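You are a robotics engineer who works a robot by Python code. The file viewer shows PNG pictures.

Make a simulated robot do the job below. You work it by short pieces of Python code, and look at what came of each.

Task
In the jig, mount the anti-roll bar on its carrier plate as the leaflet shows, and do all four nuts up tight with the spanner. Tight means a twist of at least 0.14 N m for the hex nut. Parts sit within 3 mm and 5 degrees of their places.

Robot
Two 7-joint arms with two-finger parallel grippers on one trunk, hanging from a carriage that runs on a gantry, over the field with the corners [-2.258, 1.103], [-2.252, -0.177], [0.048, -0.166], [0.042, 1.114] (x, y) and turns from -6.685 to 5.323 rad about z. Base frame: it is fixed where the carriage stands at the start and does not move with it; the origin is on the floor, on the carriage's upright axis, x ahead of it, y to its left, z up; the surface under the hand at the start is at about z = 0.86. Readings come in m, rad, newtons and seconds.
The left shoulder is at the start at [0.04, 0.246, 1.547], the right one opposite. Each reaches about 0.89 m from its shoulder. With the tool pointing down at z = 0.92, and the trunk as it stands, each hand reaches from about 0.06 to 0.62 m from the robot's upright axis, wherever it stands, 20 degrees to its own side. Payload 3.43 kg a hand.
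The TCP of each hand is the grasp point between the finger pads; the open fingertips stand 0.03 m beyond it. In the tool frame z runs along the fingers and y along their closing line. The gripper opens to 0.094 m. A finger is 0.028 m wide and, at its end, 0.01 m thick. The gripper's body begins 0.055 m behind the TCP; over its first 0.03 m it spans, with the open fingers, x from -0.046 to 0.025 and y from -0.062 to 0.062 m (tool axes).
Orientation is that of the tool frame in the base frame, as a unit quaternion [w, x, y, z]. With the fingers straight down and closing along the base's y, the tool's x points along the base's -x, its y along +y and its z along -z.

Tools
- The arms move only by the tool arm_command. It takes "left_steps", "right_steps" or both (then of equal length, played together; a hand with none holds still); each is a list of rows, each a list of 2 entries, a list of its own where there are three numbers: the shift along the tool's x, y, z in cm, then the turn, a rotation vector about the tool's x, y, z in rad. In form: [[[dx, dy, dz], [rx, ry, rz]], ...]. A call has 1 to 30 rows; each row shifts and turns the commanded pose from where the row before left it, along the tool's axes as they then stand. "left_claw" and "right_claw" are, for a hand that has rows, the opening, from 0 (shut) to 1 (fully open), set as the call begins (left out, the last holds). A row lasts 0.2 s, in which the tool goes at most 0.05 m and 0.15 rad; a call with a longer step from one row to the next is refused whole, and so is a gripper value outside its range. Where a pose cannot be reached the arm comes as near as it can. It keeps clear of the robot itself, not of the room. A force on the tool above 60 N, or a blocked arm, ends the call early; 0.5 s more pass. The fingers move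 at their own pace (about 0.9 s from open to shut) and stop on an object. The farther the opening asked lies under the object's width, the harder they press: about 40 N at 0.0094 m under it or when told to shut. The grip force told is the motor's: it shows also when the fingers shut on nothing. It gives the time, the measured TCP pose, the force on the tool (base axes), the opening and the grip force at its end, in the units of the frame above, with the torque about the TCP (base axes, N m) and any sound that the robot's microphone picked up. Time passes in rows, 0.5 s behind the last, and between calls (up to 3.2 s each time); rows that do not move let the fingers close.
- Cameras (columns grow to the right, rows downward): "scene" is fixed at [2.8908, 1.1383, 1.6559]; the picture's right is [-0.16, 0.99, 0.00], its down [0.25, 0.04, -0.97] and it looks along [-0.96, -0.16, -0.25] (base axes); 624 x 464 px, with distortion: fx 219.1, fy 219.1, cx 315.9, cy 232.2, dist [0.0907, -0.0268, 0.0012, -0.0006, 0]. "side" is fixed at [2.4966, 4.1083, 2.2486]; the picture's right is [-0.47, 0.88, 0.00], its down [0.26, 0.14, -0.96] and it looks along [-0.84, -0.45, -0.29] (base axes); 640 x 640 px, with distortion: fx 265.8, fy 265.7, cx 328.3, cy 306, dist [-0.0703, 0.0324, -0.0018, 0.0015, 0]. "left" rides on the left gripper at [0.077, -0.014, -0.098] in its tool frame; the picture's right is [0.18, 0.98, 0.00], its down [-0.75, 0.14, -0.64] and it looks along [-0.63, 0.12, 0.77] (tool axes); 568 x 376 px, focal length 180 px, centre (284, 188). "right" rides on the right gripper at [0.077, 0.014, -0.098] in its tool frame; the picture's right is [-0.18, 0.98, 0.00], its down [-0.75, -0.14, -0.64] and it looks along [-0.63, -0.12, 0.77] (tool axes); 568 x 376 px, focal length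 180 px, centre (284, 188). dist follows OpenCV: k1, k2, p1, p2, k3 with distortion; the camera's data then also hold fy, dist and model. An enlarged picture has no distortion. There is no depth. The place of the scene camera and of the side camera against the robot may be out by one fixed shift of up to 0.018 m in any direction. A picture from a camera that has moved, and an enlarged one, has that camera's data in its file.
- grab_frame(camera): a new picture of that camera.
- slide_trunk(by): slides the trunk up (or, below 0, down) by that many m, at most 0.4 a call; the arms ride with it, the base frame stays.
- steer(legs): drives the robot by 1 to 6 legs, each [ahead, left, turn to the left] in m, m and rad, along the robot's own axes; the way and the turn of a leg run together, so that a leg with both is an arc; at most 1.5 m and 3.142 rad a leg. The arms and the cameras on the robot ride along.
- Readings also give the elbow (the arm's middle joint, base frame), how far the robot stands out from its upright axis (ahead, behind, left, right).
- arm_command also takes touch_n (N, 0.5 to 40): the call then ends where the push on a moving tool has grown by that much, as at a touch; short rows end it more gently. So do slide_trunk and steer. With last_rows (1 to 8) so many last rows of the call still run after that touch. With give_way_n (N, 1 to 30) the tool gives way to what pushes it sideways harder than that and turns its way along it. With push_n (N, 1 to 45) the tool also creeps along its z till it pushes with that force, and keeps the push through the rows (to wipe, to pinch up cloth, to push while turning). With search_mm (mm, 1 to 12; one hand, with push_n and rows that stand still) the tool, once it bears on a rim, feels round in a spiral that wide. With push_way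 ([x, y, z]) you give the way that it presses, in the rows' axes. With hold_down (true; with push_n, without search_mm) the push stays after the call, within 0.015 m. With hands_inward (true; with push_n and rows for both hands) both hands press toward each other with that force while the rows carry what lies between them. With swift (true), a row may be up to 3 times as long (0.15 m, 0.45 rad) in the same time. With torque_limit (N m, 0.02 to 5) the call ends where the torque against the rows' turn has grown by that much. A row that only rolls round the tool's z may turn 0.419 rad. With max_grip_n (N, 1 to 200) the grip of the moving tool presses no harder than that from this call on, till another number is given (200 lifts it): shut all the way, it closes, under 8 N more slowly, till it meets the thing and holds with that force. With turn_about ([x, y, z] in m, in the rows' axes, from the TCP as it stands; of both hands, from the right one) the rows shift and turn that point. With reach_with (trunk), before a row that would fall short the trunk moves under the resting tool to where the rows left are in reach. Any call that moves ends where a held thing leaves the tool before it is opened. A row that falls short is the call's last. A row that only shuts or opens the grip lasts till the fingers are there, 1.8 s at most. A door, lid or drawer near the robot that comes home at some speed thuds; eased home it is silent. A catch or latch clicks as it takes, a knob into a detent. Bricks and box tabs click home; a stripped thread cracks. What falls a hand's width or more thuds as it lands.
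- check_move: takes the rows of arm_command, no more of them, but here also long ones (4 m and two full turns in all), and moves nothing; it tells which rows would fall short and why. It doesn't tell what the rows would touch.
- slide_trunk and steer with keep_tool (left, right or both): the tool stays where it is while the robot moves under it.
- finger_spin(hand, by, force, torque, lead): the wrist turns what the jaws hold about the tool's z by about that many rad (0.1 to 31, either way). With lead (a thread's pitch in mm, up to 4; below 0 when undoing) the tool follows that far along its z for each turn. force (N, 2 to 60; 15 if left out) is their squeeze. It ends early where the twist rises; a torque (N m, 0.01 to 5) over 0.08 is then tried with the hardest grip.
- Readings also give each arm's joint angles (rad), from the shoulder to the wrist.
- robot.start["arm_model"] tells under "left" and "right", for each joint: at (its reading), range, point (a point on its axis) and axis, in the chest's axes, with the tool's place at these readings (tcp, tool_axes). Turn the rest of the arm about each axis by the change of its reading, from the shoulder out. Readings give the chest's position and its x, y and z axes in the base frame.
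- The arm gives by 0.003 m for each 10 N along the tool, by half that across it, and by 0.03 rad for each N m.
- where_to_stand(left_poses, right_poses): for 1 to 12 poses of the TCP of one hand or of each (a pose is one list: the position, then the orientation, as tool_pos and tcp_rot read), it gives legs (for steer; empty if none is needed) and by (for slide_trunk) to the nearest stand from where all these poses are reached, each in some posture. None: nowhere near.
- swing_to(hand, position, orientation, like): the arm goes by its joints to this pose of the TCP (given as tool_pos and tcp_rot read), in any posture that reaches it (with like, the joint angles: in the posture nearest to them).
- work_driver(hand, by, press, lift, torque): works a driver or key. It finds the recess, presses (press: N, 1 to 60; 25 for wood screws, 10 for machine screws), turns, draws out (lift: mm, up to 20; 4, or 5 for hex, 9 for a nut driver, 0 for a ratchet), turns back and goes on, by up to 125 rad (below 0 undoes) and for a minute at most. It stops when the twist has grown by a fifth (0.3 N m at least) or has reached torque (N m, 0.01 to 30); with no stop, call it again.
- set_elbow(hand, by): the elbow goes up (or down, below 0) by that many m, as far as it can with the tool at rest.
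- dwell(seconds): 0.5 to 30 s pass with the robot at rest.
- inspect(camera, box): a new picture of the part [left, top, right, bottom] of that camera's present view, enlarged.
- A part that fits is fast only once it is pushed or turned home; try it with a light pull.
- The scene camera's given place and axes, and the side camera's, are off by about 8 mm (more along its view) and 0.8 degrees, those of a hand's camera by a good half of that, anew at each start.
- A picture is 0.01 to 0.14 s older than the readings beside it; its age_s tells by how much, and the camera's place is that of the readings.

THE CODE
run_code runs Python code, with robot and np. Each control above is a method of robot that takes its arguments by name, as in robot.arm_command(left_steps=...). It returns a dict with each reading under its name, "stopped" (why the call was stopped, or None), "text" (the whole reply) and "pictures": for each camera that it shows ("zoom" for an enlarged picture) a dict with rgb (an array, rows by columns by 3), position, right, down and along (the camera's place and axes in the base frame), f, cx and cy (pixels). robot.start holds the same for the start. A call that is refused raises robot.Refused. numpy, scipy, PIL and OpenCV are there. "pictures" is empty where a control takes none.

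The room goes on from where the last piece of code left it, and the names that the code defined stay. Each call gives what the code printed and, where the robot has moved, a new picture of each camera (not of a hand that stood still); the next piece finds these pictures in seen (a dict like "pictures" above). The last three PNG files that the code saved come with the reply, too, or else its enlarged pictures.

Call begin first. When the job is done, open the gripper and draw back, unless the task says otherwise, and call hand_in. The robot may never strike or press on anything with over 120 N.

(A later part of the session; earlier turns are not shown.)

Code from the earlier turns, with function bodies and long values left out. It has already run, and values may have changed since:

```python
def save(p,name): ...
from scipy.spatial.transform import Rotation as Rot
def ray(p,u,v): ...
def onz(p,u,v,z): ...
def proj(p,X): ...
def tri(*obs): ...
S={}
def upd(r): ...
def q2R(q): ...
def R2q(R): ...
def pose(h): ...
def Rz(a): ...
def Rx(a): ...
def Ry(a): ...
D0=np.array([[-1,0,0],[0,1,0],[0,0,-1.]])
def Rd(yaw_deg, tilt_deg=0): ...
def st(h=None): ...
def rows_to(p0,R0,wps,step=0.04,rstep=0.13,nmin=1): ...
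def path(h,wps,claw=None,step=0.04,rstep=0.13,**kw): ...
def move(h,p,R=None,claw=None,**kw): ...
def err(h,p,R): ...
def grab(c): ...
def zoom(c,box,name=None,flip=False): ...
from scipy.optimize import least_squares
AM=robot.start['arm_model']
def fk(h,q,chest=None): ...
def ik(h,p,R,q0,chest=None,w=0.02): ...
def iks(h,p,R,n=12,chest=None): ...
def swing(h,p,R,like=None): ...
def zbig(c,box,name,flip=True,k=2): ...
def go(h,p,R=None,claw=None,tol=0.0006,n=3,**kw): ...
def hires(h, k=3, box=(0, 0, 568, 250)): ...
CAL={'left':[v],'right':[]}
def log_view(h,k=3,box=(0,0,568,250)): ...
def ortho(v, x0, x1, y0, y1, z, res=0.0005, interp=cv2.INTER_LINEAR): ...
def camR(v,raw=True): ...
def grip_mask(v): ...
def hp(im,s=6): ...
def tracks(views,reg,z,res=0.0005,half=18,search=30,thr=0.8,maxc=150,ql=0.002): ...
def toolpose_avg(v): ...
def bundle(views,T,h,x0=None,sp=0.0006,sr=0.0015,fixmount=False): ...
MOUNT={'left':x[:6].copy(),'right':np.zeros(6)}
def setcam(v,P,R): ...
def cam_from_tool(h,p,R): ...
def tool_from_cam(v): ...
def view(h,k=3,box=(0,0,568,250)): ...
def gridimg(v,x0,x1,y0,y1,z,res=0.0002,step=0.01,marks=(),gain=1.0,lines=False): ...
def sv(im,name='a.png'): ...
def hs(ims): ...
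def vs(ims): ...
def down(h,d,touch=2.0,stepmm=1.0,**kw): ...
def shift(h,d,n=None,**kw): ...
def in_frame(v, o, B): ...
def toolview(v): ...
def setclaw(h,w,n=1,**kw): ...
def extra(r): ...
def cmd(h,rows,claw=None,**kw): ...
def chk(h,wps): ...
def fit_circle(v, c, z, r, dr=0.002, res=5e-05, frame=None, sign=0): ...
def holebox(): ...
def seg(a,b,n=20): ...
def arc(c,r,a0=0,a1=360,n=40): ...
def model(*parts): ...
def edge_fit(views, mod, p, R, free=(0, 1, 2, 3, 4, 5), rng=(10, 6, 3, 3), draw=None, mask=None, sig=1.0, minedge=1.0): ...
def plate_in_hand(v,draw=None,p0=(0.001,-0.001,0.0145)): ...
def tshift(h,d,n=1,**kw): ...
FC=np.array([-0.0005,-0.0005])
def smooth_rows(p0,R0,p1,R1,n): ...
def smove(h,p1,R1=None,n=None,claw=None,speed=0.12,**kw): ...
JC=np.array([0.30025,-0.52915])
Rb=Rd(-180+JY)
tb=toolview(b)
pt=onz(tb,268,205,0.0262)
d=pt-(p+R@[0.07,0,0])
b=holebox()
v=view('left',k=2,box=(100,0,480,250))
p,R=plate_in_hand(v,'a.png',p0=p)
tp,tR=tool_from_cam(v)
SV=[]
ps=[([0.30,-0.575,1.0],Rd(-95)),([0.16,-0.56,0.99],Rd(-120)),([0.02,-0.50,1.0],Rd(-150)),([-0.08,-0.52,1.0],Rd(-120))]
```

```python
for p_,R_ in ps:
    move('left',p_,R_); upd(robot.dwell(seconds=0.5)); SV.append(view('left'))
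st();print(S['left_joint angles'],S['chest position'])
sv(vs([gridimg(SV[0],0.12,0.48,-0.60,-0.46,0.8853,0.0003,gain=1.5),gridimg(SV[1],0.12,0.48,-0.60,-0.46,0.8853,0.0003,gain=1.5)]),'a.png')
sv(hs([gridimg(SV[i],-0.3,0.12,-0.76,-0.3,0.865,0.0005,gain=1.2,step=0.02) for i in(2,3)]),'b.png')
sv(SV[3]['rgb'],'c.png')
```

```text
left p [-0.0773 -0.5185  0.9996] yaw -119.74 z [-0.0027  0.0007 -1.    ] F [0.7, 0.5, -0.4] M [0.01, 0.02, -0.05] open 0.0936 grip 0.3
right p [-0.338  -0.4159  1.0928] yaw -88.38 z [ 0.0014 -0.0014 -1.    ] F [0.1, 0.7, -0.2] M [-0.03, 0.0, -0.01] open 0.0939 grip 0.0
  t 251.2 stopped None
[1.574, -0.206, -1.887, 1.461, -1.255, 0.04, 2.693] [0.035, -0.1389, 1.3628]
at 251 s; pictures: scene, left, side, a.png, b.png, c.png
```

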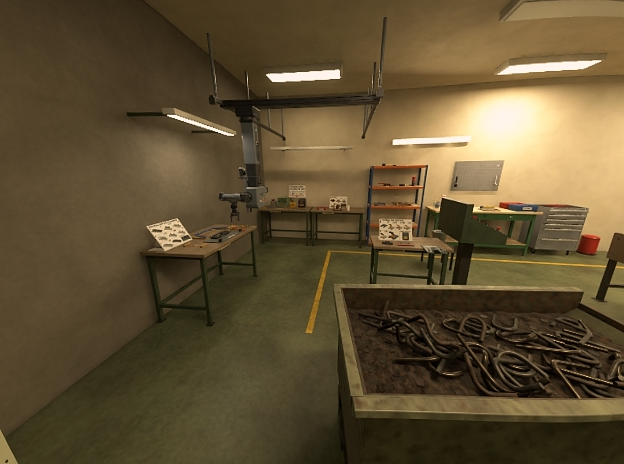

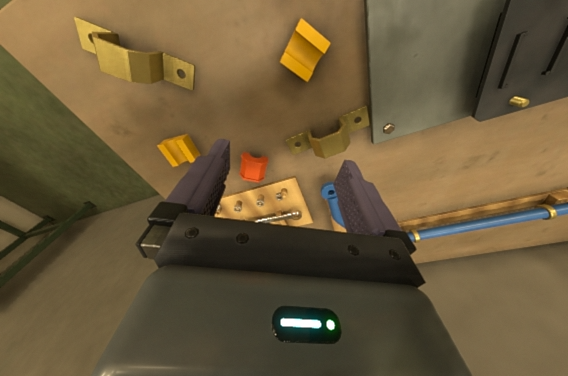

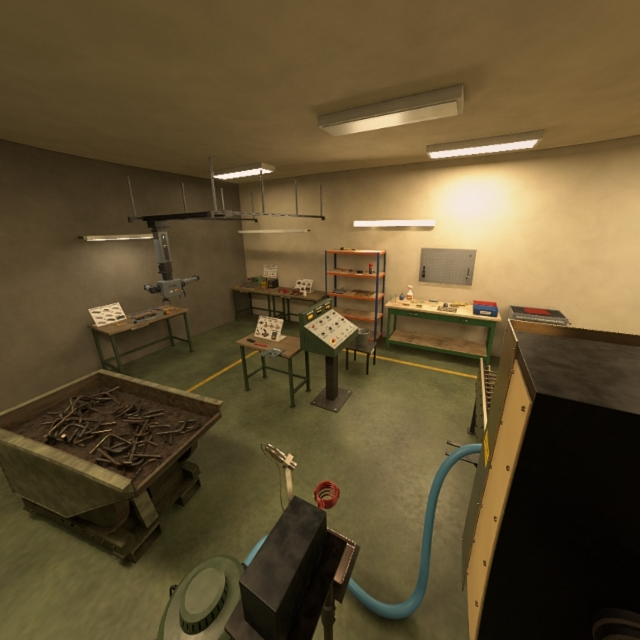

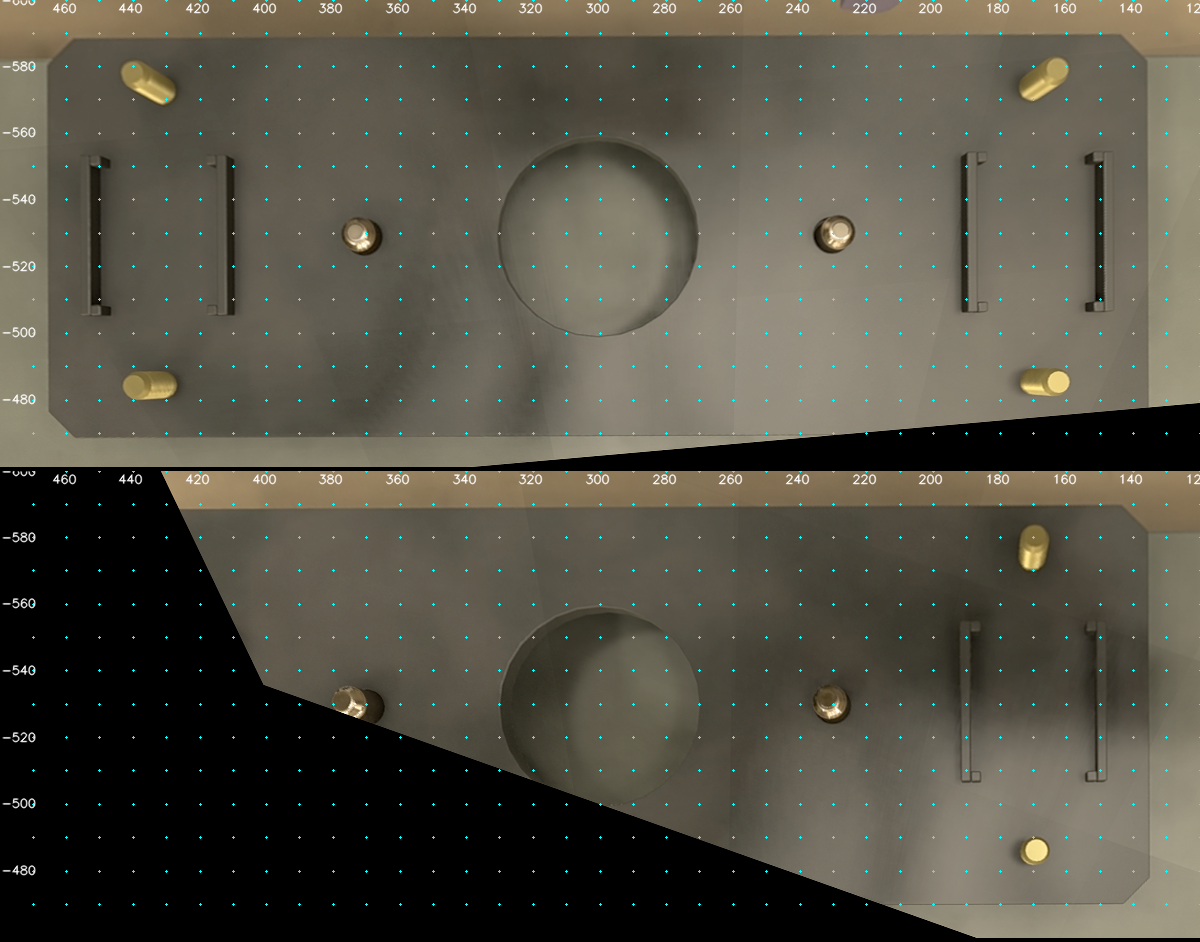

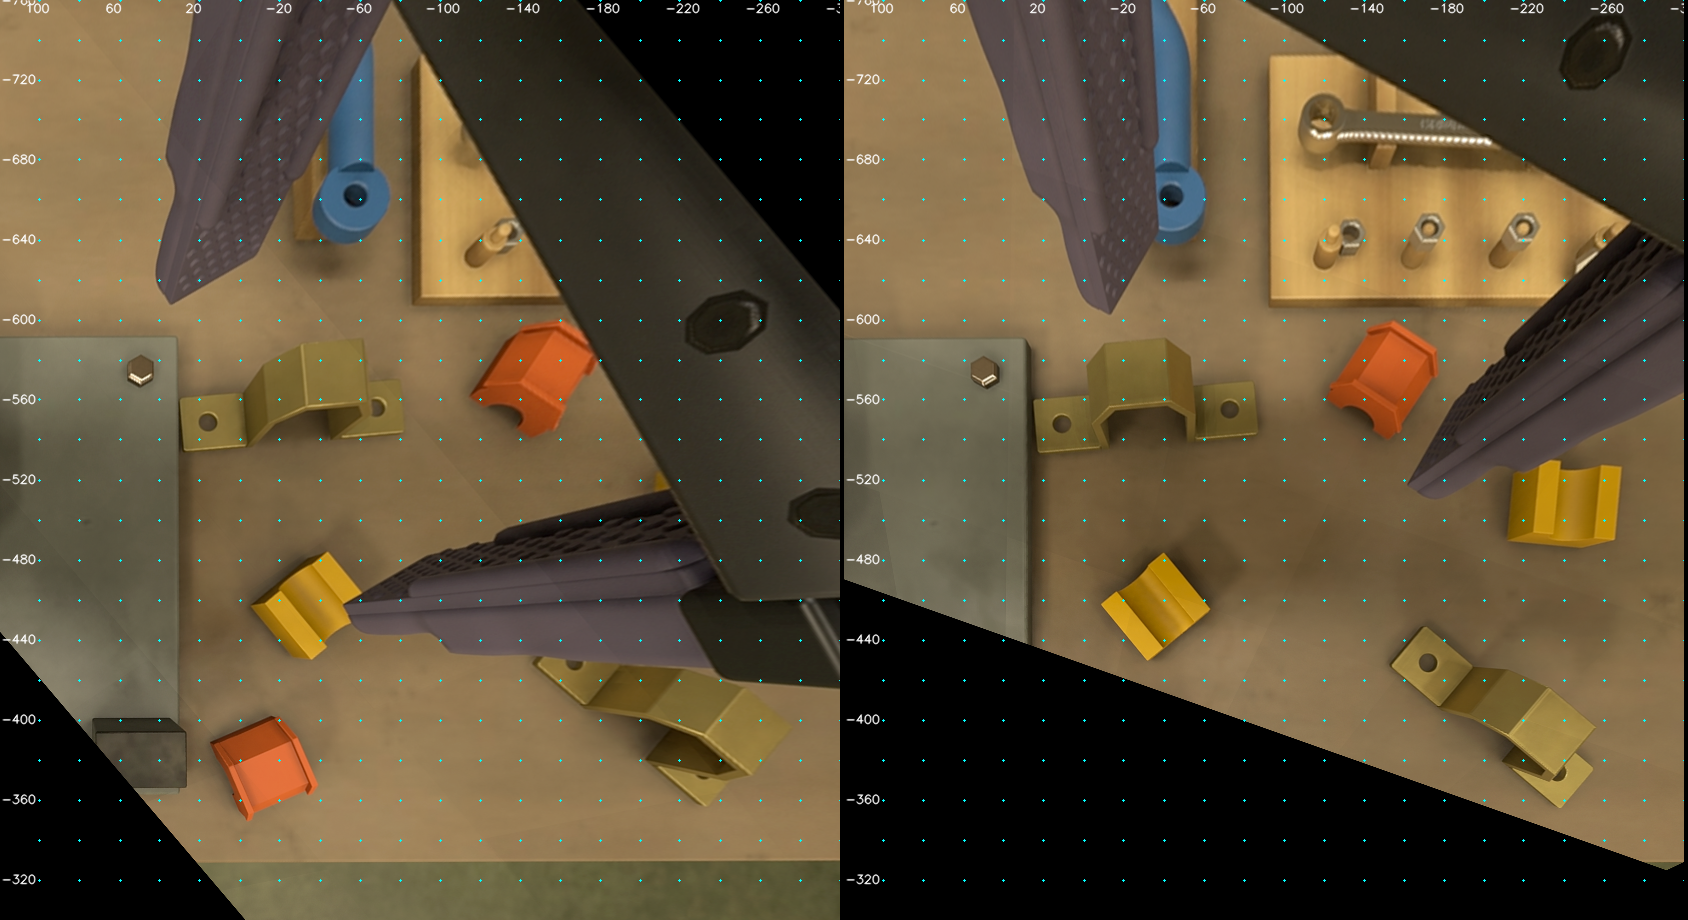

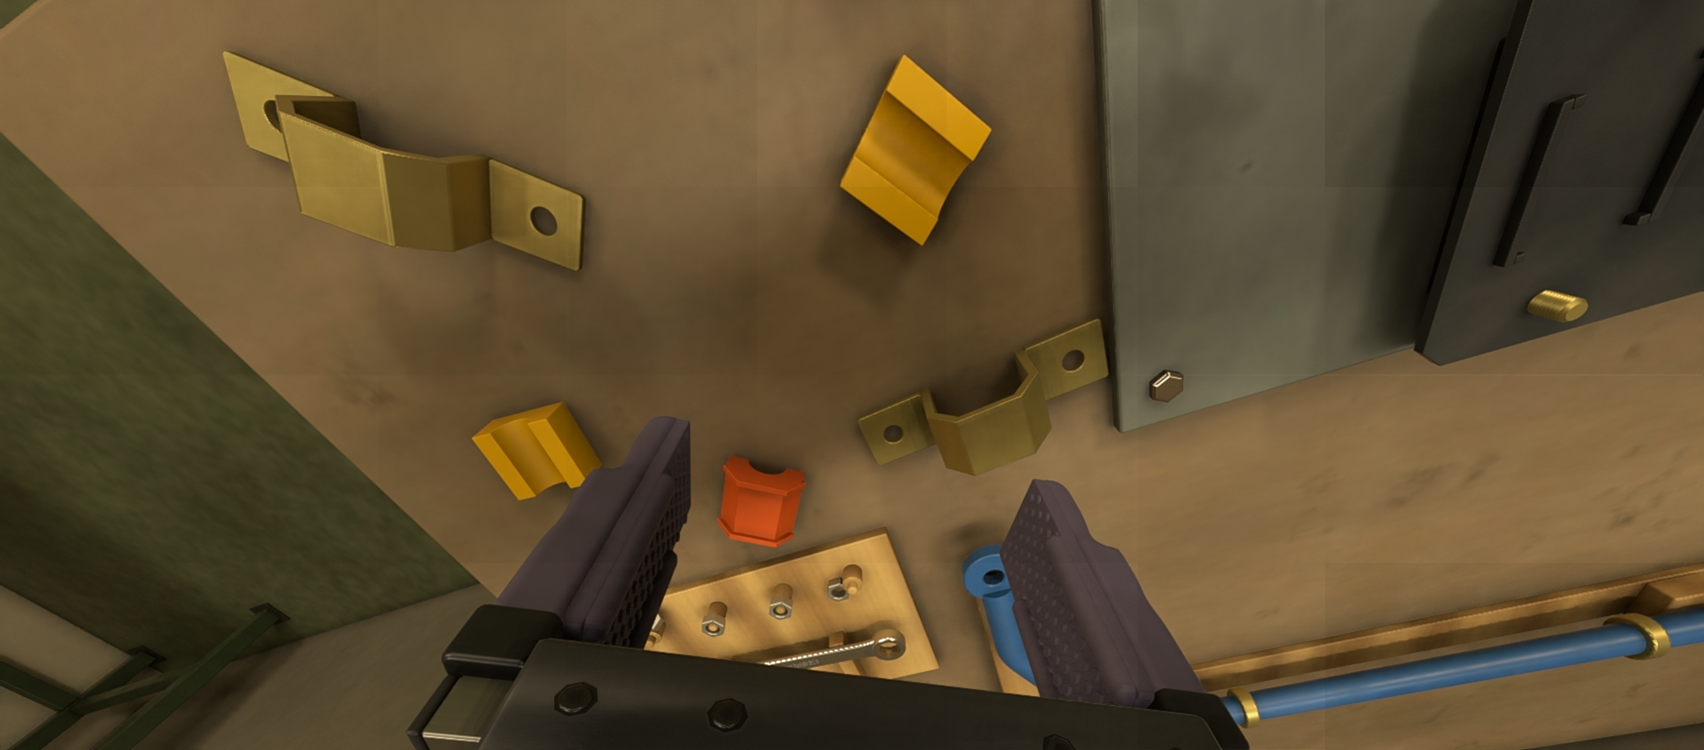

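```python
move('left',[0.30,-0.52,1.03],Rd(-150));st('left')
ps=[([-0.20,-0.55,1.0],Rd(-90)),([-0.20,-0.70,0.99],Rd(-80)),([-0.20,-0.62,0.99],Rd(0)),([-0.12,-0.50,1.0],Rd(45)),([-0.15,-0.58,1.0],Rd(90)),([-0.10,-0.45,1.0],Rd(0,20)),([-0.08,-0.50,1.0],Rd(-60,-10))]
print(chk('right',ps));print(S['right_joint angles'])
```

```text
left p [ 0.2986 -0.5232  1.0361] yaw -150.34 z [ 0.001  -0.0039 -1.    ] F [-0.6, -0.3, 0.8] M [0.03, -0.01, 0.01] open 0.0936 grip 0.0
  t 253.6 stopped None
right hand would fall short: row 4, 5, 6, 7, 8, 9, 10, 11, 12, 13, 14, 15, 16, 17, 18, 19, 23, 24, 25, 26 (row 4: joint 1, 2 at its end (1 is at the shoulder); short by 0.029 m and 0.035 rad; another posture of the arm reaches the last pose; with reach_with the robot looks for a place from which the rows are in reach)
[0.026, 1.693, -0.105, 2.498, -1.424, 0.01, 2.491]
at 254 s; pictures: scene, left, side
```

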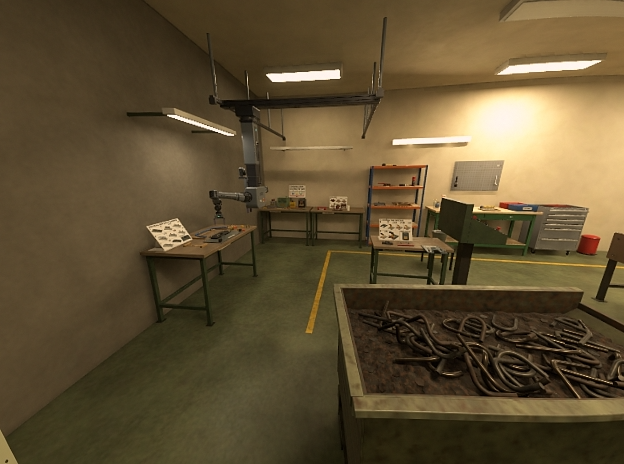

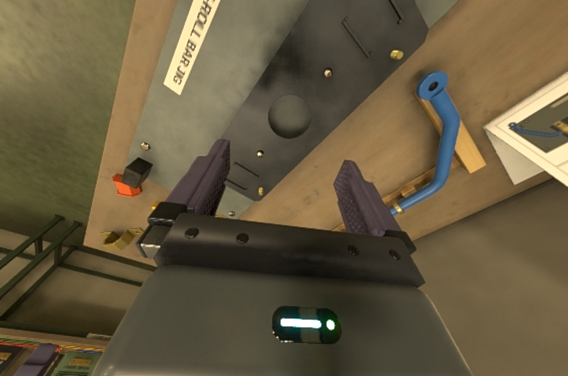

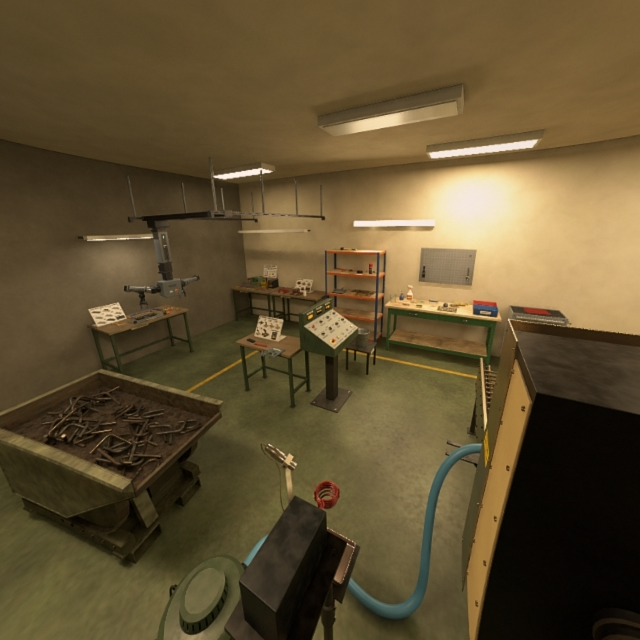

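```python
print(S['left_joint angles'])
def ik(h,p,R,q0,chest=None,w=0.02):
    rg=np.array(AM[h]['range']);mid=rg.mean(1);hw=(rg[:,1]-rg[:,0])/2
    def f(q,w):
        p1,R1,_=fk(h,q,chest)
        return np.r_[(p1-p)*10,Rot.from_matrix(R1@R.T).as_rotvec()*2,w*((q-mid)/hw)**3]
    s=least_squares(f,np.clip(q0,rg[:,0]+.02,rg[:,1]-.02),bounds=(rg[:,0]+.01,rg[:,1]-.01),args=(w,),max_nfev=100)
    return s.x,np.linalg.norm(f(s.x,0)),np.min(np.minimum(s.x-rg[:,0],rg[:,1]-s.x))
for o in iks('right',[-0.20,-0.57,1.02],Rd(-70),n=25): print('  ',o[0],round(o[2],2),o[3])
```

```text
[1.85, 0.867, -2.138, 2.135, -1.182, -0.033, 1.7]
   [-1.1256  2.4811  0.6893  2.024  -0.8945  0.0746  2.4815] 0.03 [-0.3949 -0.4546  1.4623]
at 254 s; pictures: none, as the robot has not moved
```

```python
best=[]
for s3 in(1,-1):
  for s5 in(1,-1):
    for s7 in(1,-1):
        q,e,m=ik('right',np.array([-0.20,-0.57,1.02]),Rd(-70),np.array([1.85,0.867,2.138*s3,2.135,1.182*s5,0,2.2*s7]))
        print(s3,s5,s7,q,round(e,4),round(m,2),fk('right',q)[2][3])
        if e<0.02: best.append((m,q))
```

```text
1 1 1 [ 2.0653 -0.3914  2.5556  1.9773  0.8391  0.1622  2.992 ] 0.3402 0.01 [-0.0889 -0.477   1.4924]
1 1 -1 [ 2.0208 -0.3914  2.5556  1.8217  0.8688  0.3424 -2.992 ] 0.5723 0.01 [-0.0887 -0.4824  1.4792]
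1 -1 1 [ 2.0653 -0.3914  2.5556  1.9773  0.8391  0.1622  2.992 ] 0.3402 0.01 [-0.0889 -0.477   1.4924]
1 -1 -1 [ 2.0208 -0.3914  2.5556  1.8217  0.8688  0.3424 -2.992 ] 0.5723 0.01 [-0.0887 -0.4824  1.4792]
-1 1 1 [ 1.7482  0.819  -2.0608  1.9922 -1.1933 -0.0327  2.3868] 0.0002 0.27 [-0.4318 -0.4429  1.3934]
-1 1 -1 [ 1.1424  0.1755 -2.5556  0.0449  1.4561  1.9971 -2.1844] 1.6744 0.01 [-0.2442 -0.4828  1.2   ]
-1 -1 1 [ 1.7482  0.819  -2.0608  1.9922 -1.1933 -0.0327  2.3868] 0.0002 0.27 [-0.4318 -0.4429  1.3934]
-1 -1 -1 [ 2.1069  0.2251 -2.5556  2.2188 -0.8914 -0.162  -2.992 ] 1.0175 0.01 [-0.2606 -0.4885  1.5117]
at 254 s; pictures: none, as the robot has not moved
```

```python
q=best[0][1]
r=swing('right',[-0.20,-0.57,1.03],Rd(-70),q);extra(r);st('right');print(S['right_joint angles'])
print(chk('right',ps))
```

```text
right p [-0.2001 -0.5697  1.0301] yaw -69.89 z [ 0.0005 -0.0028 -1.    ] F [-0.3, 0.4, -0.7] M [-0.02, 0.01, 0.02] open 0.0939 grip 0.2
  t 257.8 stopped None
[1.749, 0.829, -2.033, 2.0, -1.22, -0.026, 2.388]
every row is in reach
at 258 s; pictures: scene, right, side
```

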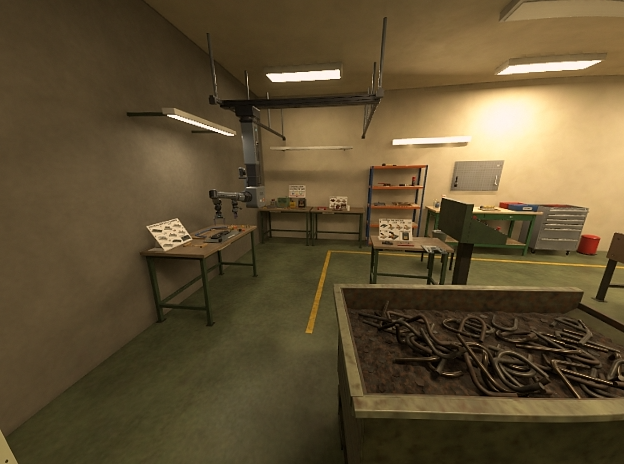

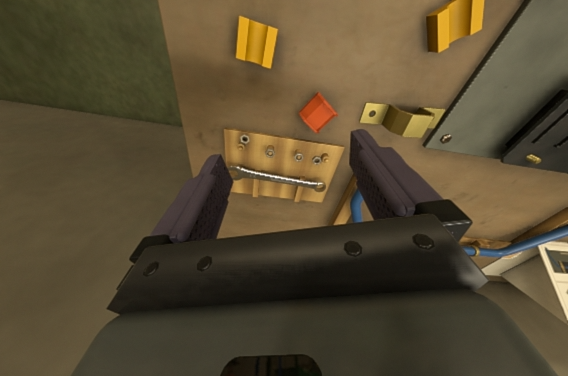

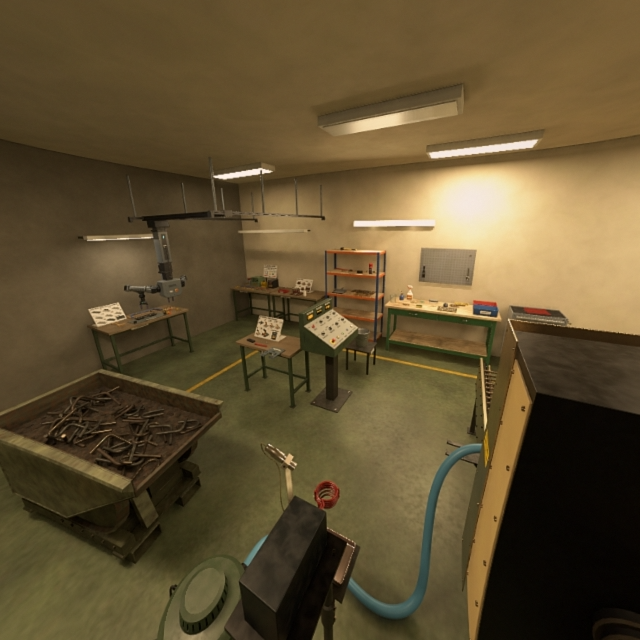

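```python
for i,(p_,R_) in enumerate(ps):
    move('right',p_,R_); upd(robot.dwell(seconds=0.5)); CAL['right'].append(view('right'))
    if i==1: vboard=view('right',k=6,box=(170,10,430,150))
st()
print([ (v['tp'][1].T@(v['raw_position']-v['tp'][0])).round(4) for v in CAL['right']])
print(Rot.from_matrix(np.array([v['tp'][1].T@camR(v) for v in CAL['right']])).mean().as_matrix())
sv(vboard['rgb'],'a.png')
```

```text
left p [ 0.2972 -0.5241  1.0342] yaw -150.23 z [ 0.0044 -0.0009 -1.    ] F [-0.2, 0.2, 0.1] M [0.0, 0.01, 0.0] open 0.0936 grip 0.1
right p [-0.0792 -0.5001  0.9984] yaw -60.21 z [-0.0876  0.1429 -0.9858] F [-0.2, -0.3, -1.4] M [-0.01, 0.02, 0.02] open 0.0939 grip 0.2
  t 275.0 stopped None
[array([ 0.0752,  0.0148, -0.0976]), array([ 0.0755,  0.0149, -0.0989]), array([ 0.0749,  0.0142, -0.0976]), array([ 0.0762,  0.0127, -0.0981]), array([ 0.0761,  0.0138, -0.0983]), array([ 0.0767,  0.0141, -0.097 ]), array([ 0.0774,  0.014 , -0.098 ])]
[[-0.1844 -0.7541 -0.6304]
 [ 0.9828 -0.1415 -0.1183]
 [-0.     -0.6414  0.7672]]
at 275 s; pictures: scene, right, side, a.png
```

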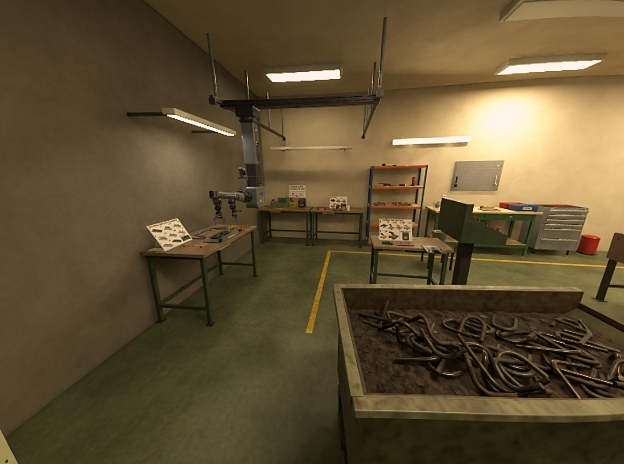

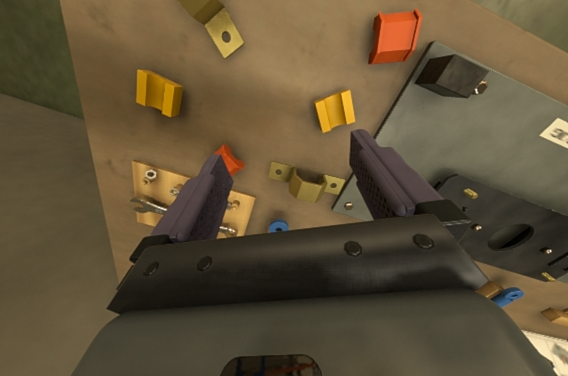

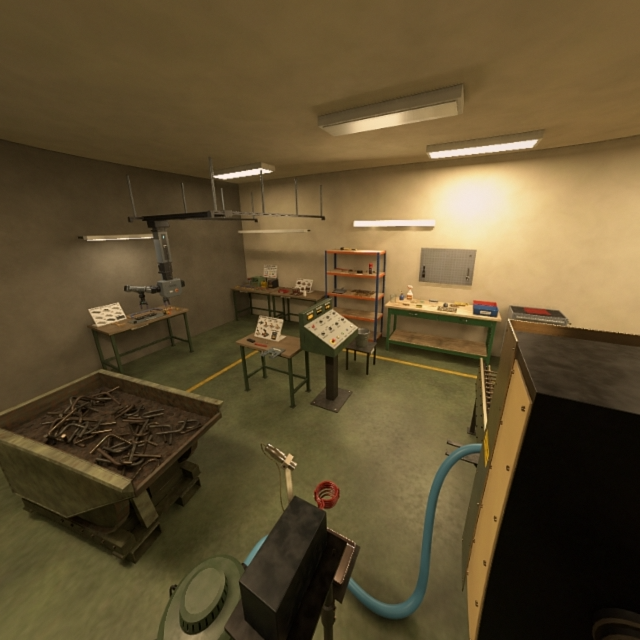

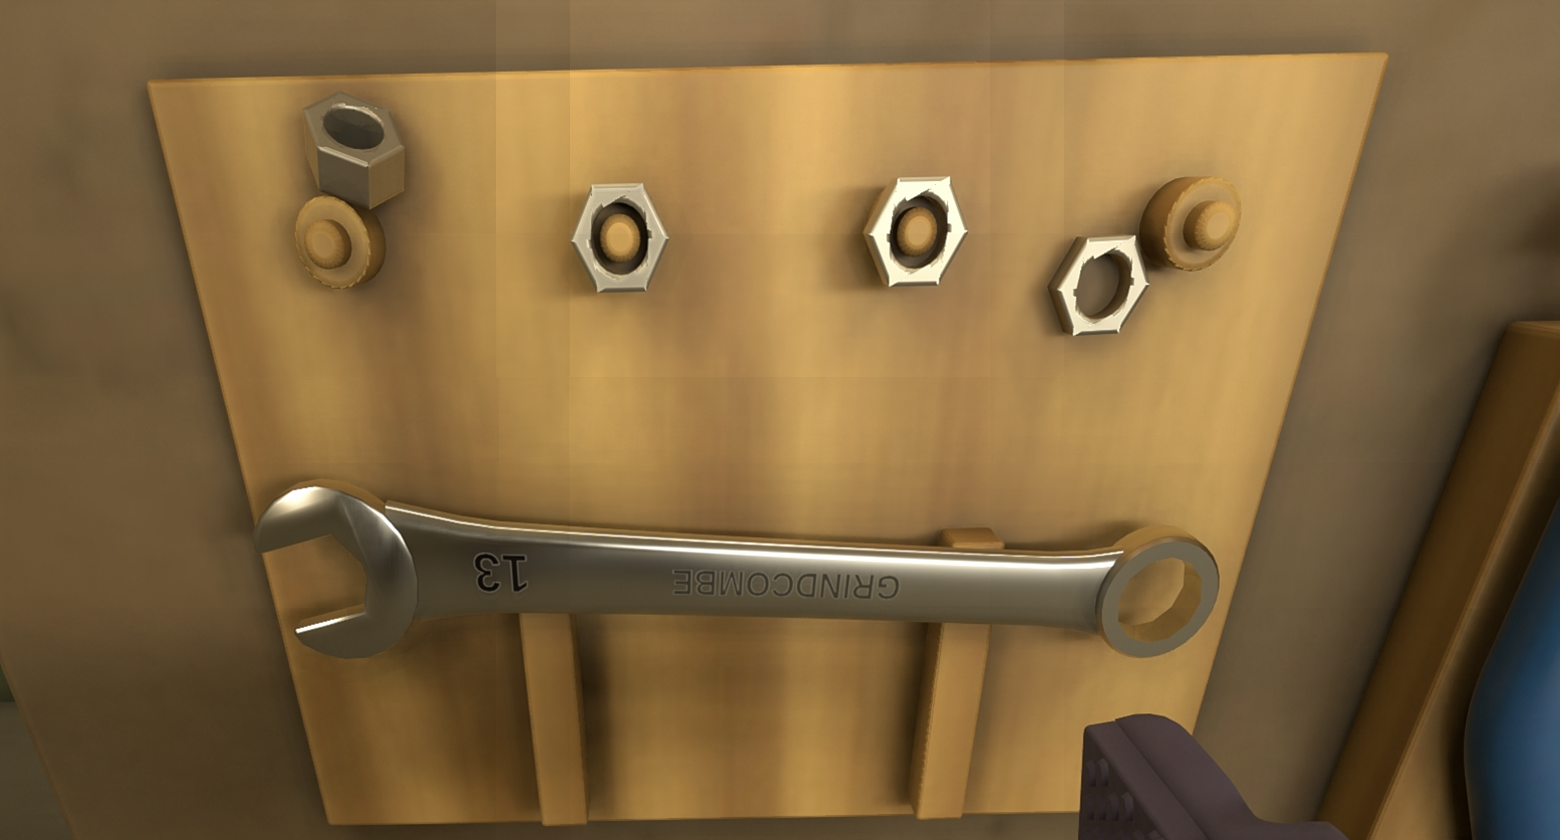

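```python
T=tracks(CAL['right'],(-0.32,0.2,-0.8,-0.3),0.855,thr=0.8,maxc=250)
print(len(T),np.bincount([len(t) for t in T]))
x,(P,RR),X,em=bundle(CAL['right'],T,'right')
g=em<0.001
h_,e_=np.histogram(X[g,2],bins=np.arange(0.84,0.90,0.001));print([(float(round(a,3)),int(b)) for a,b in zip(e_,h_) if b])
```

```text
545 [  0   0 286 144  70  28  17]
mount [-0.0061 -0.003   0.006  -0.0022  0.0043  0.0029] sd [0.0004 0.0003 0.0017 0.0008 0.0011 0.0024] median err mrad 0.3466150946356181 inl 0.9321100917431193
[[ 0.8425 -0.4396  0.0888 -0.3899 -0.7069 -0.3175]
 [-0.5266 -0.1835 -0.1904  0.2833  0.2271  0.0296]
 [-0.1781  0.0598  0.1409 -0.5238  0.3532  0.3369]
 [-0.2247 -0.0389  0.2402 -0.2185 -0.2819 -0.3647]
 [ 0.5053  0.1651 -0.7016  0.0672  0.6457  0.3575]
 [ 0.0339  0.3072  0.255   0.0113 -0.4107 -0.2312]
 [-0.4522  0.1299  0.1671  0.235   0.2917  0.1556]]
[(0.847, 1), (0.848, 2), (0.849, 6), (0.85, 117), (0.851, 25), (0.852, 6), (0.853, 26), (0.854, 46), (0.855, 6), (0.856, 3), (0.857, 22), (0.858, 15), (0.859, 7), (0.86, 5), (0.861, 8), (0.863, 4), (0.864, 21), (0.865, 4), (0.866, 1), (0.867, 2), (0.868, 4), (0.869, 20), (0.87, 23), (0.871, 4), (0.872, 3), (0.873, 4), (0.874, 7), (0.875, 1), (0.876, 29), (0.877, 2), (0.878, 2), (0.879, 1), (0.88, 2), (0.883, 2), (0.884, 4), (0.886, 1), (0.891, 1), (0.893, 1)]
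at 275 s; pictures: none, as the robot has not moved
```

```python
MOUNT['right']=x[:6].copy()
for v_,p_,R_ in zip(CAL['right'],P,RR): setcam(v_,p_,R_)
setcam(vboard,P[1],RR[1])
CR=CAL['right']
def around(v,c,z,w=0.04,res=0.0002,**kw): return gridimg(v,c[0]-w,c[0]+w,c[1]-w,c[1]+w,z,res,**kw)
def visible(v,X,m=25):
    u=proj(v,X);H,W=v['rgb'].shape[:2]
    return (np.array(X)-v['position'])@v['along']>0 and m<u[0]<W-m and m<u[1]<H-m and grip_mask(v)[int(u[1]),int(u[0])]>0
ALL=SV+CR
def multi(c,z,w=0.04,res=0.0002,views=None,nmax=4,**kw):
    vv=[(i,v) for i,v in enumerate(views or ALL) if visible(v,[c[0],c[1],z])]
    vv=sorted(vv,key=lambda t:np.linalg.norm(t[1]['position']-[c[0],c[1],z]))[:nmax];print([(i,v['position'].round(3)) for i,v in vv])
    return hs([around(v,c,z,w,res,**kw) for i,v in vv])
sv(vs([multi([-0.036,-0.457],0.8695),multi([-0.232,-0.505],0.8695)]),'a.png')
sv(vs([multi([-0.012,-0.377],0.8505),multi([-0.143,-0.565],0.8505)]),'b.png')
```

```text
[(3, array([-0.051, -0.438,  1.103])), (10, array([-0.096, -0.447,  1.102])), (9, array([-0.199, -0.438,  1.065])), (2, array([ 0.084, -0.443,  1.105]))]
[(4, array([-0.186, -0.479,  1.093])), (6, array([-0.269, -0.609,  1.082])), (10, array([-0.096, -0.447,  1.102])), (3, array([-0.051, -0.438,  1.103]))]
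[(10, array([-0.096, -0.447,  1.102])), (2, array([ 0.084, -0.443,  1.105])), (9, array([-0.199, -0.438,  1.065])), (7, array([-0.18 , -0.541,  1.089]))]
[(7, array([-0.18 , -0.541,  1.089])), (9, array([-0.199, -0.438,  1.065])), (8, array([-0.159, -0.653,  1.092])), (4, array([-0.186, -0.479,  1.093]))]
at 275 s; pictures: a.png, b.png
```

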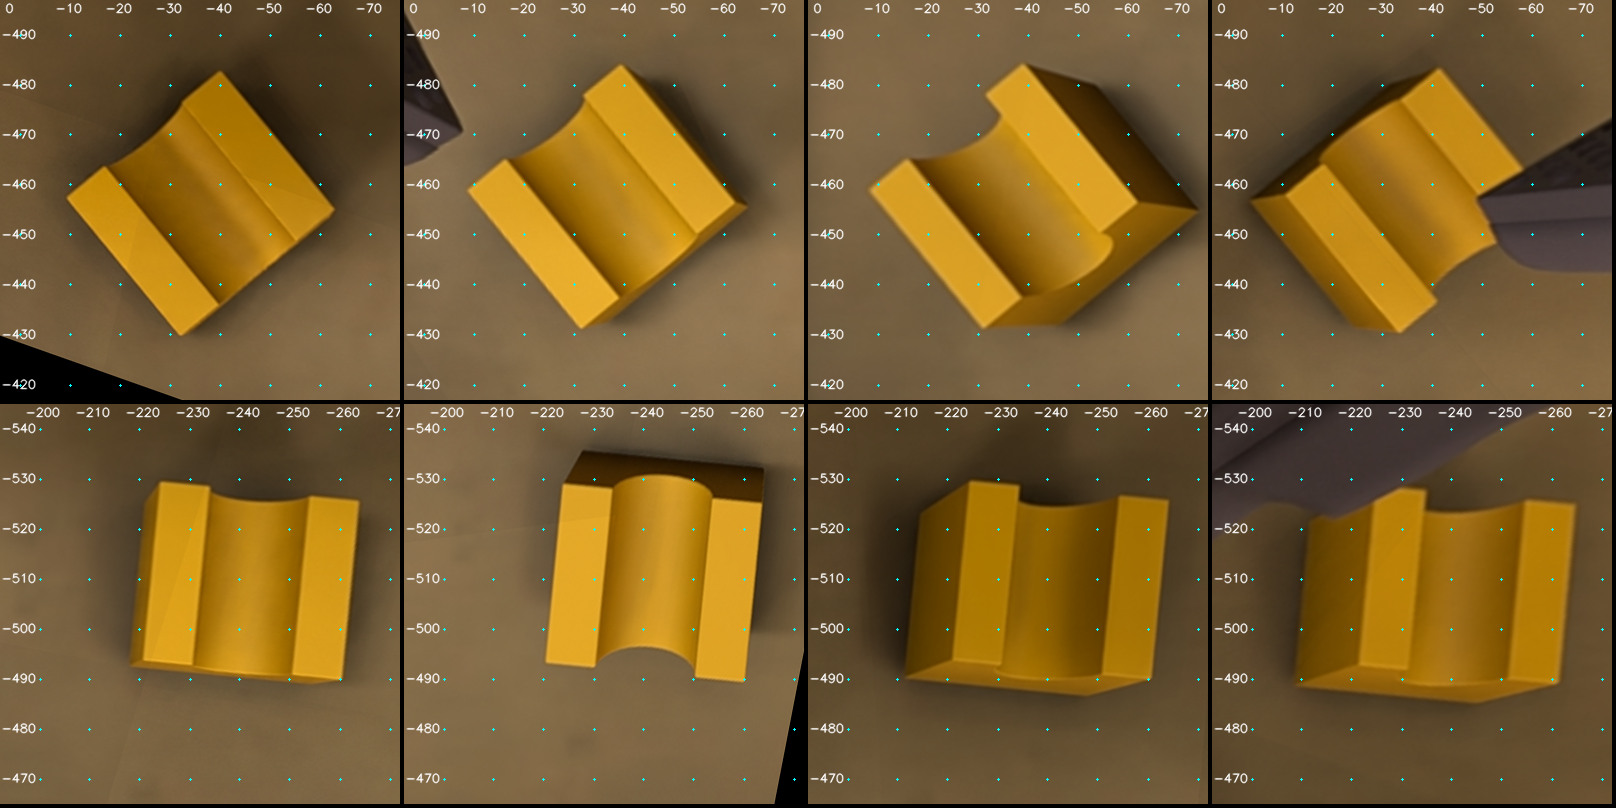

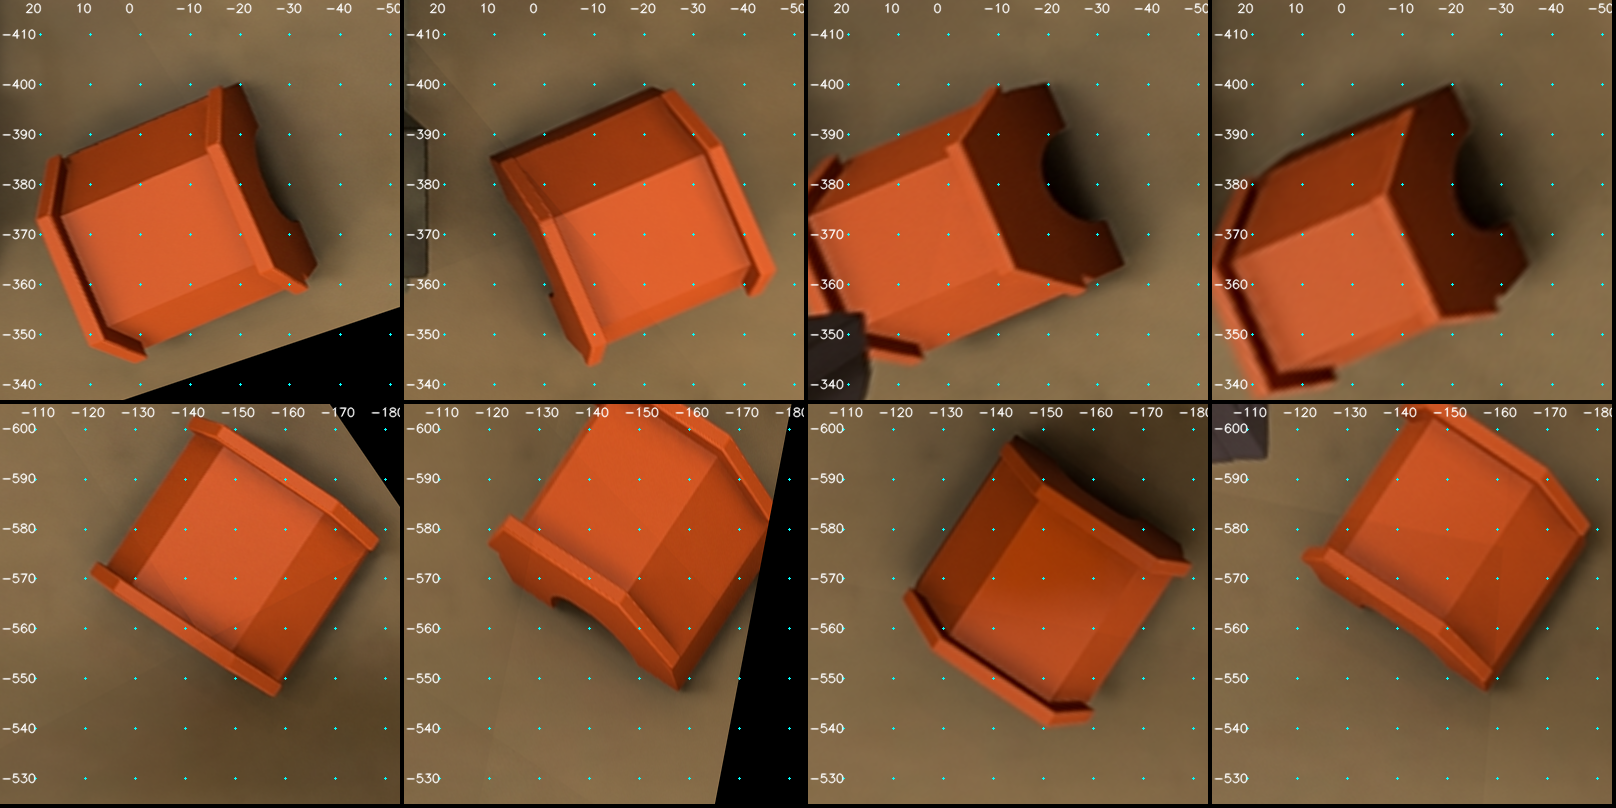

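```python
PW=model(seg([-.155,.06,0],[.155,.06,0],100),seg([-.155,-.06,0],[.155,-.06,0],100),seg([.165,-.05,0],[.165,.05,0],30),seg([-.165,-.05,0],[-.165,.05,0],30),arc([0,0,0],.03,n=40),
  *[seg([sx*.165,sy*.052,0],[sx*.157,sy*.06,0],4) for sx in(1,-1) for sy in(1,-1)])
def gm(v,uv,P):
    m=grip_mask(v);H,W=m.shape
    return m[np.clip(uv[:,1].astype(int),0,H-1),np.clip(uv[:,0].astype(int),0,W-1)]>0
for vv in(SV[0],SV[1],[SV[0],SV[1]]):
    p,R,q=edge_fit(vv,PW,[0.3003,-0.5292,0.8853],Rz(np.radians(.27)),mask=gm,rng=(6,4,3));print(p,np.degrees(Rot.from_matrix(R).as_rotvec()),q)
PLp,PLR=np.array([0.3001,-0.5293,0.8853]),Rz(np.radians(.27))
YM=model(*[seg([-.018,y,0],[.018,y,0],12) for y in(-.02,-.01,.01,.02)],*[seg([x,s*.0105,0],[x,s*.0195,0],5) for x in(-.018,.018) for s in(1,-1)])
def yaw_of(R): return np.degrees(np.arctan2(R[1,0],R[0,0]))
for c,a,vv in[((-0.0357,-0.4565),129.3,[SV[3],ALL[10],ALL[9]]),((-0.2421,-0.5095),-95.3,[ALL[4],ALL[6],ALL[10]])]:
    p,R,q=edge_fit(vv,YM,[*c,0.8705],Rz(np.radians(a)),free=(0,1,2,5),mask=gm,rng=(5,4,3));print(p,yaw_of(R),q)
move('right',[-0.25,-0.50,1.02],Rd(-95))
print(chk('left',[([0.0,-0.47,1.0],Rd(-200)),([-0.0357,-0.4565,0.95],Rd(-230.7)),([-0.0357,-0.4565,0.885],Rd(-230.7))]))
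```

```text
[ 0.3006 -0.5291  0.8854] [-0.0211  0.0097  0.1871] (269, 0.24)
[ 0.3001 -0.5291  0.885 ] [-0.3053 -0.0857  0.3024] (182, 0.24)
[ 0.3002 -0.5292  0.8853] [ 0.0507 -0.1497  0.2843] (453, 0.24)
[-0.0351 -0.4576  0.8693] 129.41074454814375 (184, 0.47)
[-0.242  -0.5096  0.8702] -95.60356354769353 (202, 0.24)
every row is in reach
at 276 s; pictures: scene, right, side
```

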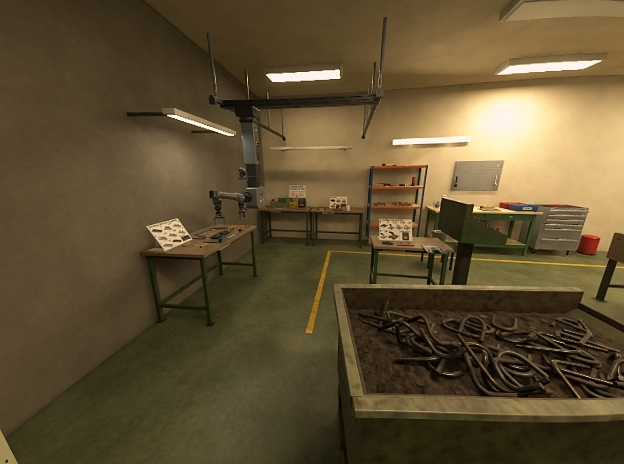

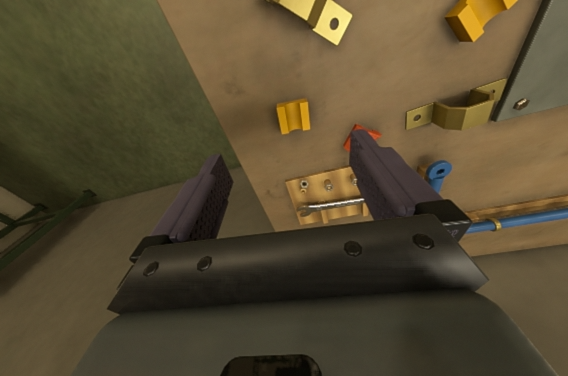

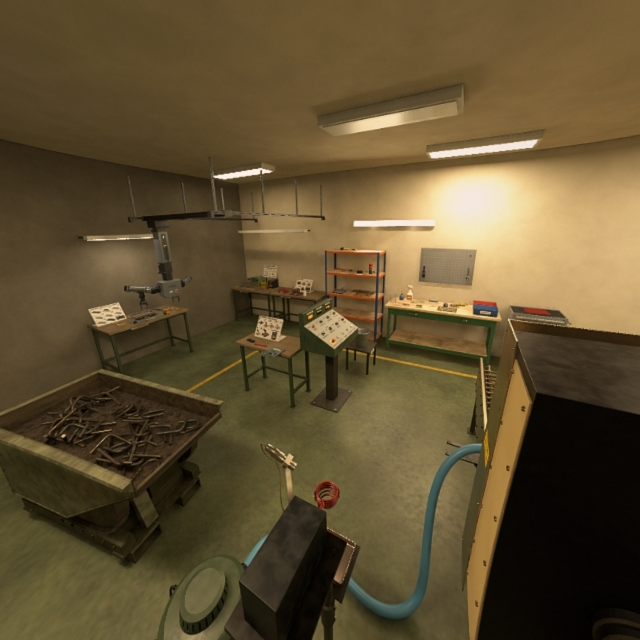

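```python
def part_in_tool(v,mod,pw,Rw,free=(0,1,2,5),rng=(12,7,4,3),draw=None,mask=None):
    p,R,q=edge_fit(v,mod,pw,Rw,free=free,rng=rng,draw=draw,mask=mask)
    tp,tR=tool_from_cam(v);pt=tR.T@(p-tp)
    print('world',p,'yaw %.2f'%yaw_of(R),'| in tool mm',pt*1000,'rot',np.degrees(Rot.from_matrix(tR.T@R@D0).as_rotvec()),q)
    return p,R,pt,tR.T@R
CB=(190,85,380,210)
path('left',[([0.0,-0.47,1.0],Rd(-200)),([-0.0355,-0.457,0.96],Rd(-230.6))],claw=0.66)
go('left',[-0.0355,-0.457,0.915],Rd(-230.6),n=2);st('left')
v=view('left',k=4,box=CB);p,R,pt,Rt=part_in_tool(v,YM,[-0.0355,-0.457,0.8703],Rz(np.radians(129.4)),draw='a.png')
```

```text
left p [-0.0341 -0.4565  0.9149] yaw 129.18 z [-0.0064  0.0052 -1.    ] F [0.6, -0.3, 0.8] M [0.0, -0.01, 0.04] open 0.0614 grip 0.0
  t 281.4 stopped None
world [-0.0356 -0.4568  0.8697] yaw 129.37 | in tool mm [-0.7978  1.3919 44.8873] rot [ 0.1612  0.3923 -0.2245] (68, 0.24)
at 281 s; pictures: scene, left, side, a.png
```

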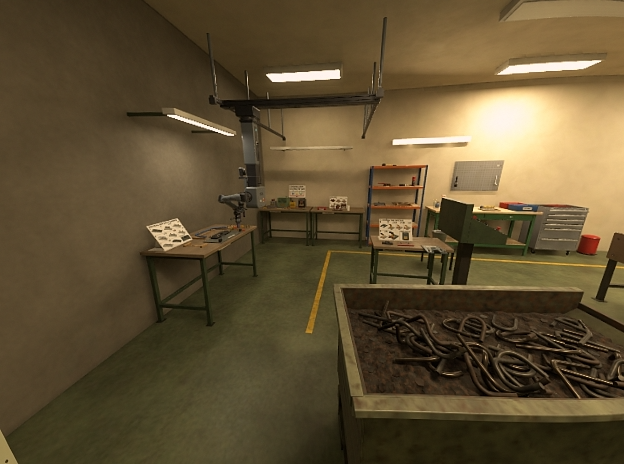

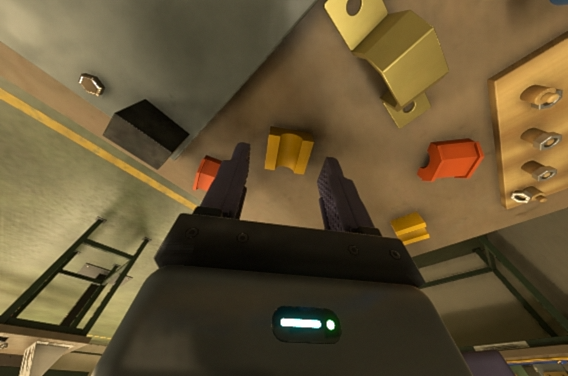

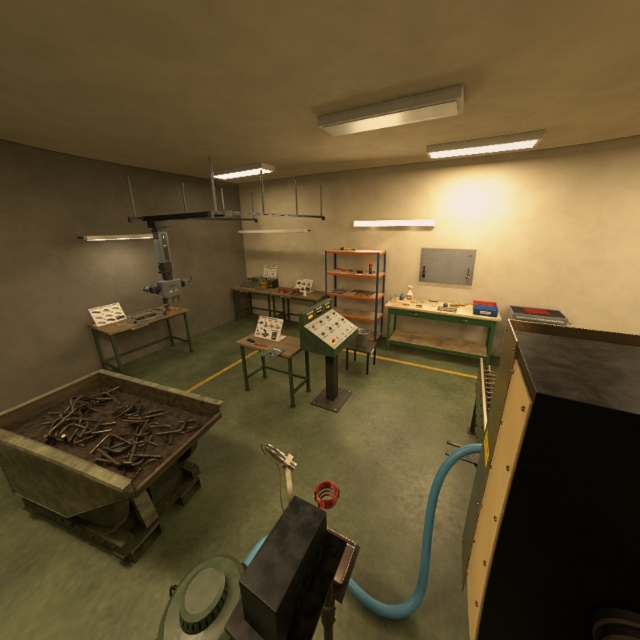

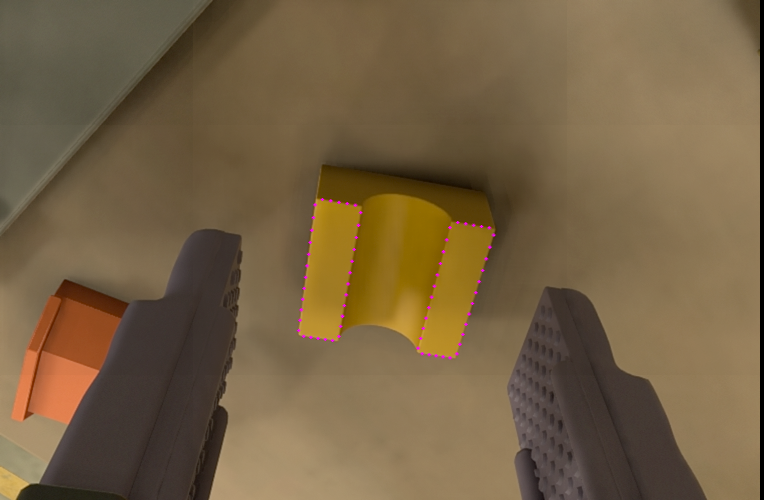

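```python
tshift('left',[pt[0]-FC[0],pt[1]-FC[1],0])
down('left',pt[2]-0.0165,touch=4,stepmm=2);st('left')
setclaw('left',0,n=2,max_grip_n=15);st('left')
def in_hand(h,mod,p0,R0=D0,box=CB,k=4,draw=None,free=(0,1,2,3,4,5),rng=(10,6,4,3),mask=None):
    v=view(h,k=k,box=box);p,R,q=edge_fit(toolview(v),mod,p0,R0,free=free,rng=rng,draw=draw,mask=mask)
    print('in hand mm',p*1000,'rot deg',np.degrees(Rot.from_matrix(R@R0.T).as_rotvec()),q);return p,R,v
smove('left',pose('left')[0]+[0,0,0.09]);st('left')
ph,Rh,v=in_hand('left',YM,[-0.0005,-0.0005,0.0165],draw='a.png')
SEAT={'L':PLp+PLR@[0.13,0,0],'R':PLp+PLR@[-0.13,0,0]}
smove('left',[*SEAT['L'][:2],0.975],Rb,speed=0.25)
go('left',[*SEAT['L'][:2],0.935],Rb,n=1);st('left')
v=view('left',k=3,box=(100,0,480,230));sv(v['rgb'],'b.png')
```

```text
left p [-0.0365 -0.4591  0.8846] yaw 129.18 z [-0.0064  0.0052 -1.    ] F [0.7, 0.1, -0.2] M [-0.02, 0.0, -0.04] open 0.0614 grip 0.0
  t 285.5 stopped None
left p [-0.0364 -0.4593  0.8851] yaw 129.18 z [-0.0064  0.0052 -1.    ] F [-0.4, -0.3, 1.3] M [0.02, -0.01, 0.0] open 0.0397 grip 11.7
  t 288.2 stopped None
left p [-0.0357 -0.4582  0.9758] yaw 129.07 z [-0.0081  0.0016 -1.    ] F [0.0, 0.4, -1.0] M [0.01, 0.0, -0.03] open 0.0397 grip 11.8
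  t 289.9 stopped None
in hand mm [-2.4049 -0.4242 16.4119] rot deg [-0.0698  1.3701 -0.3987] (61, 0.22)
left p [ 0.4289 -0.5292  0.9378] yaw -179.54 z [ 0.002  0.    -1.   ] F [0.6, 0.1, -0.4] M [-0.02, -0.04, 0.01] open 0.0397 grip 12.3
  t 295.0 stopped None
at 295 s; pictures: scene, left, side, a.png, b.png
```

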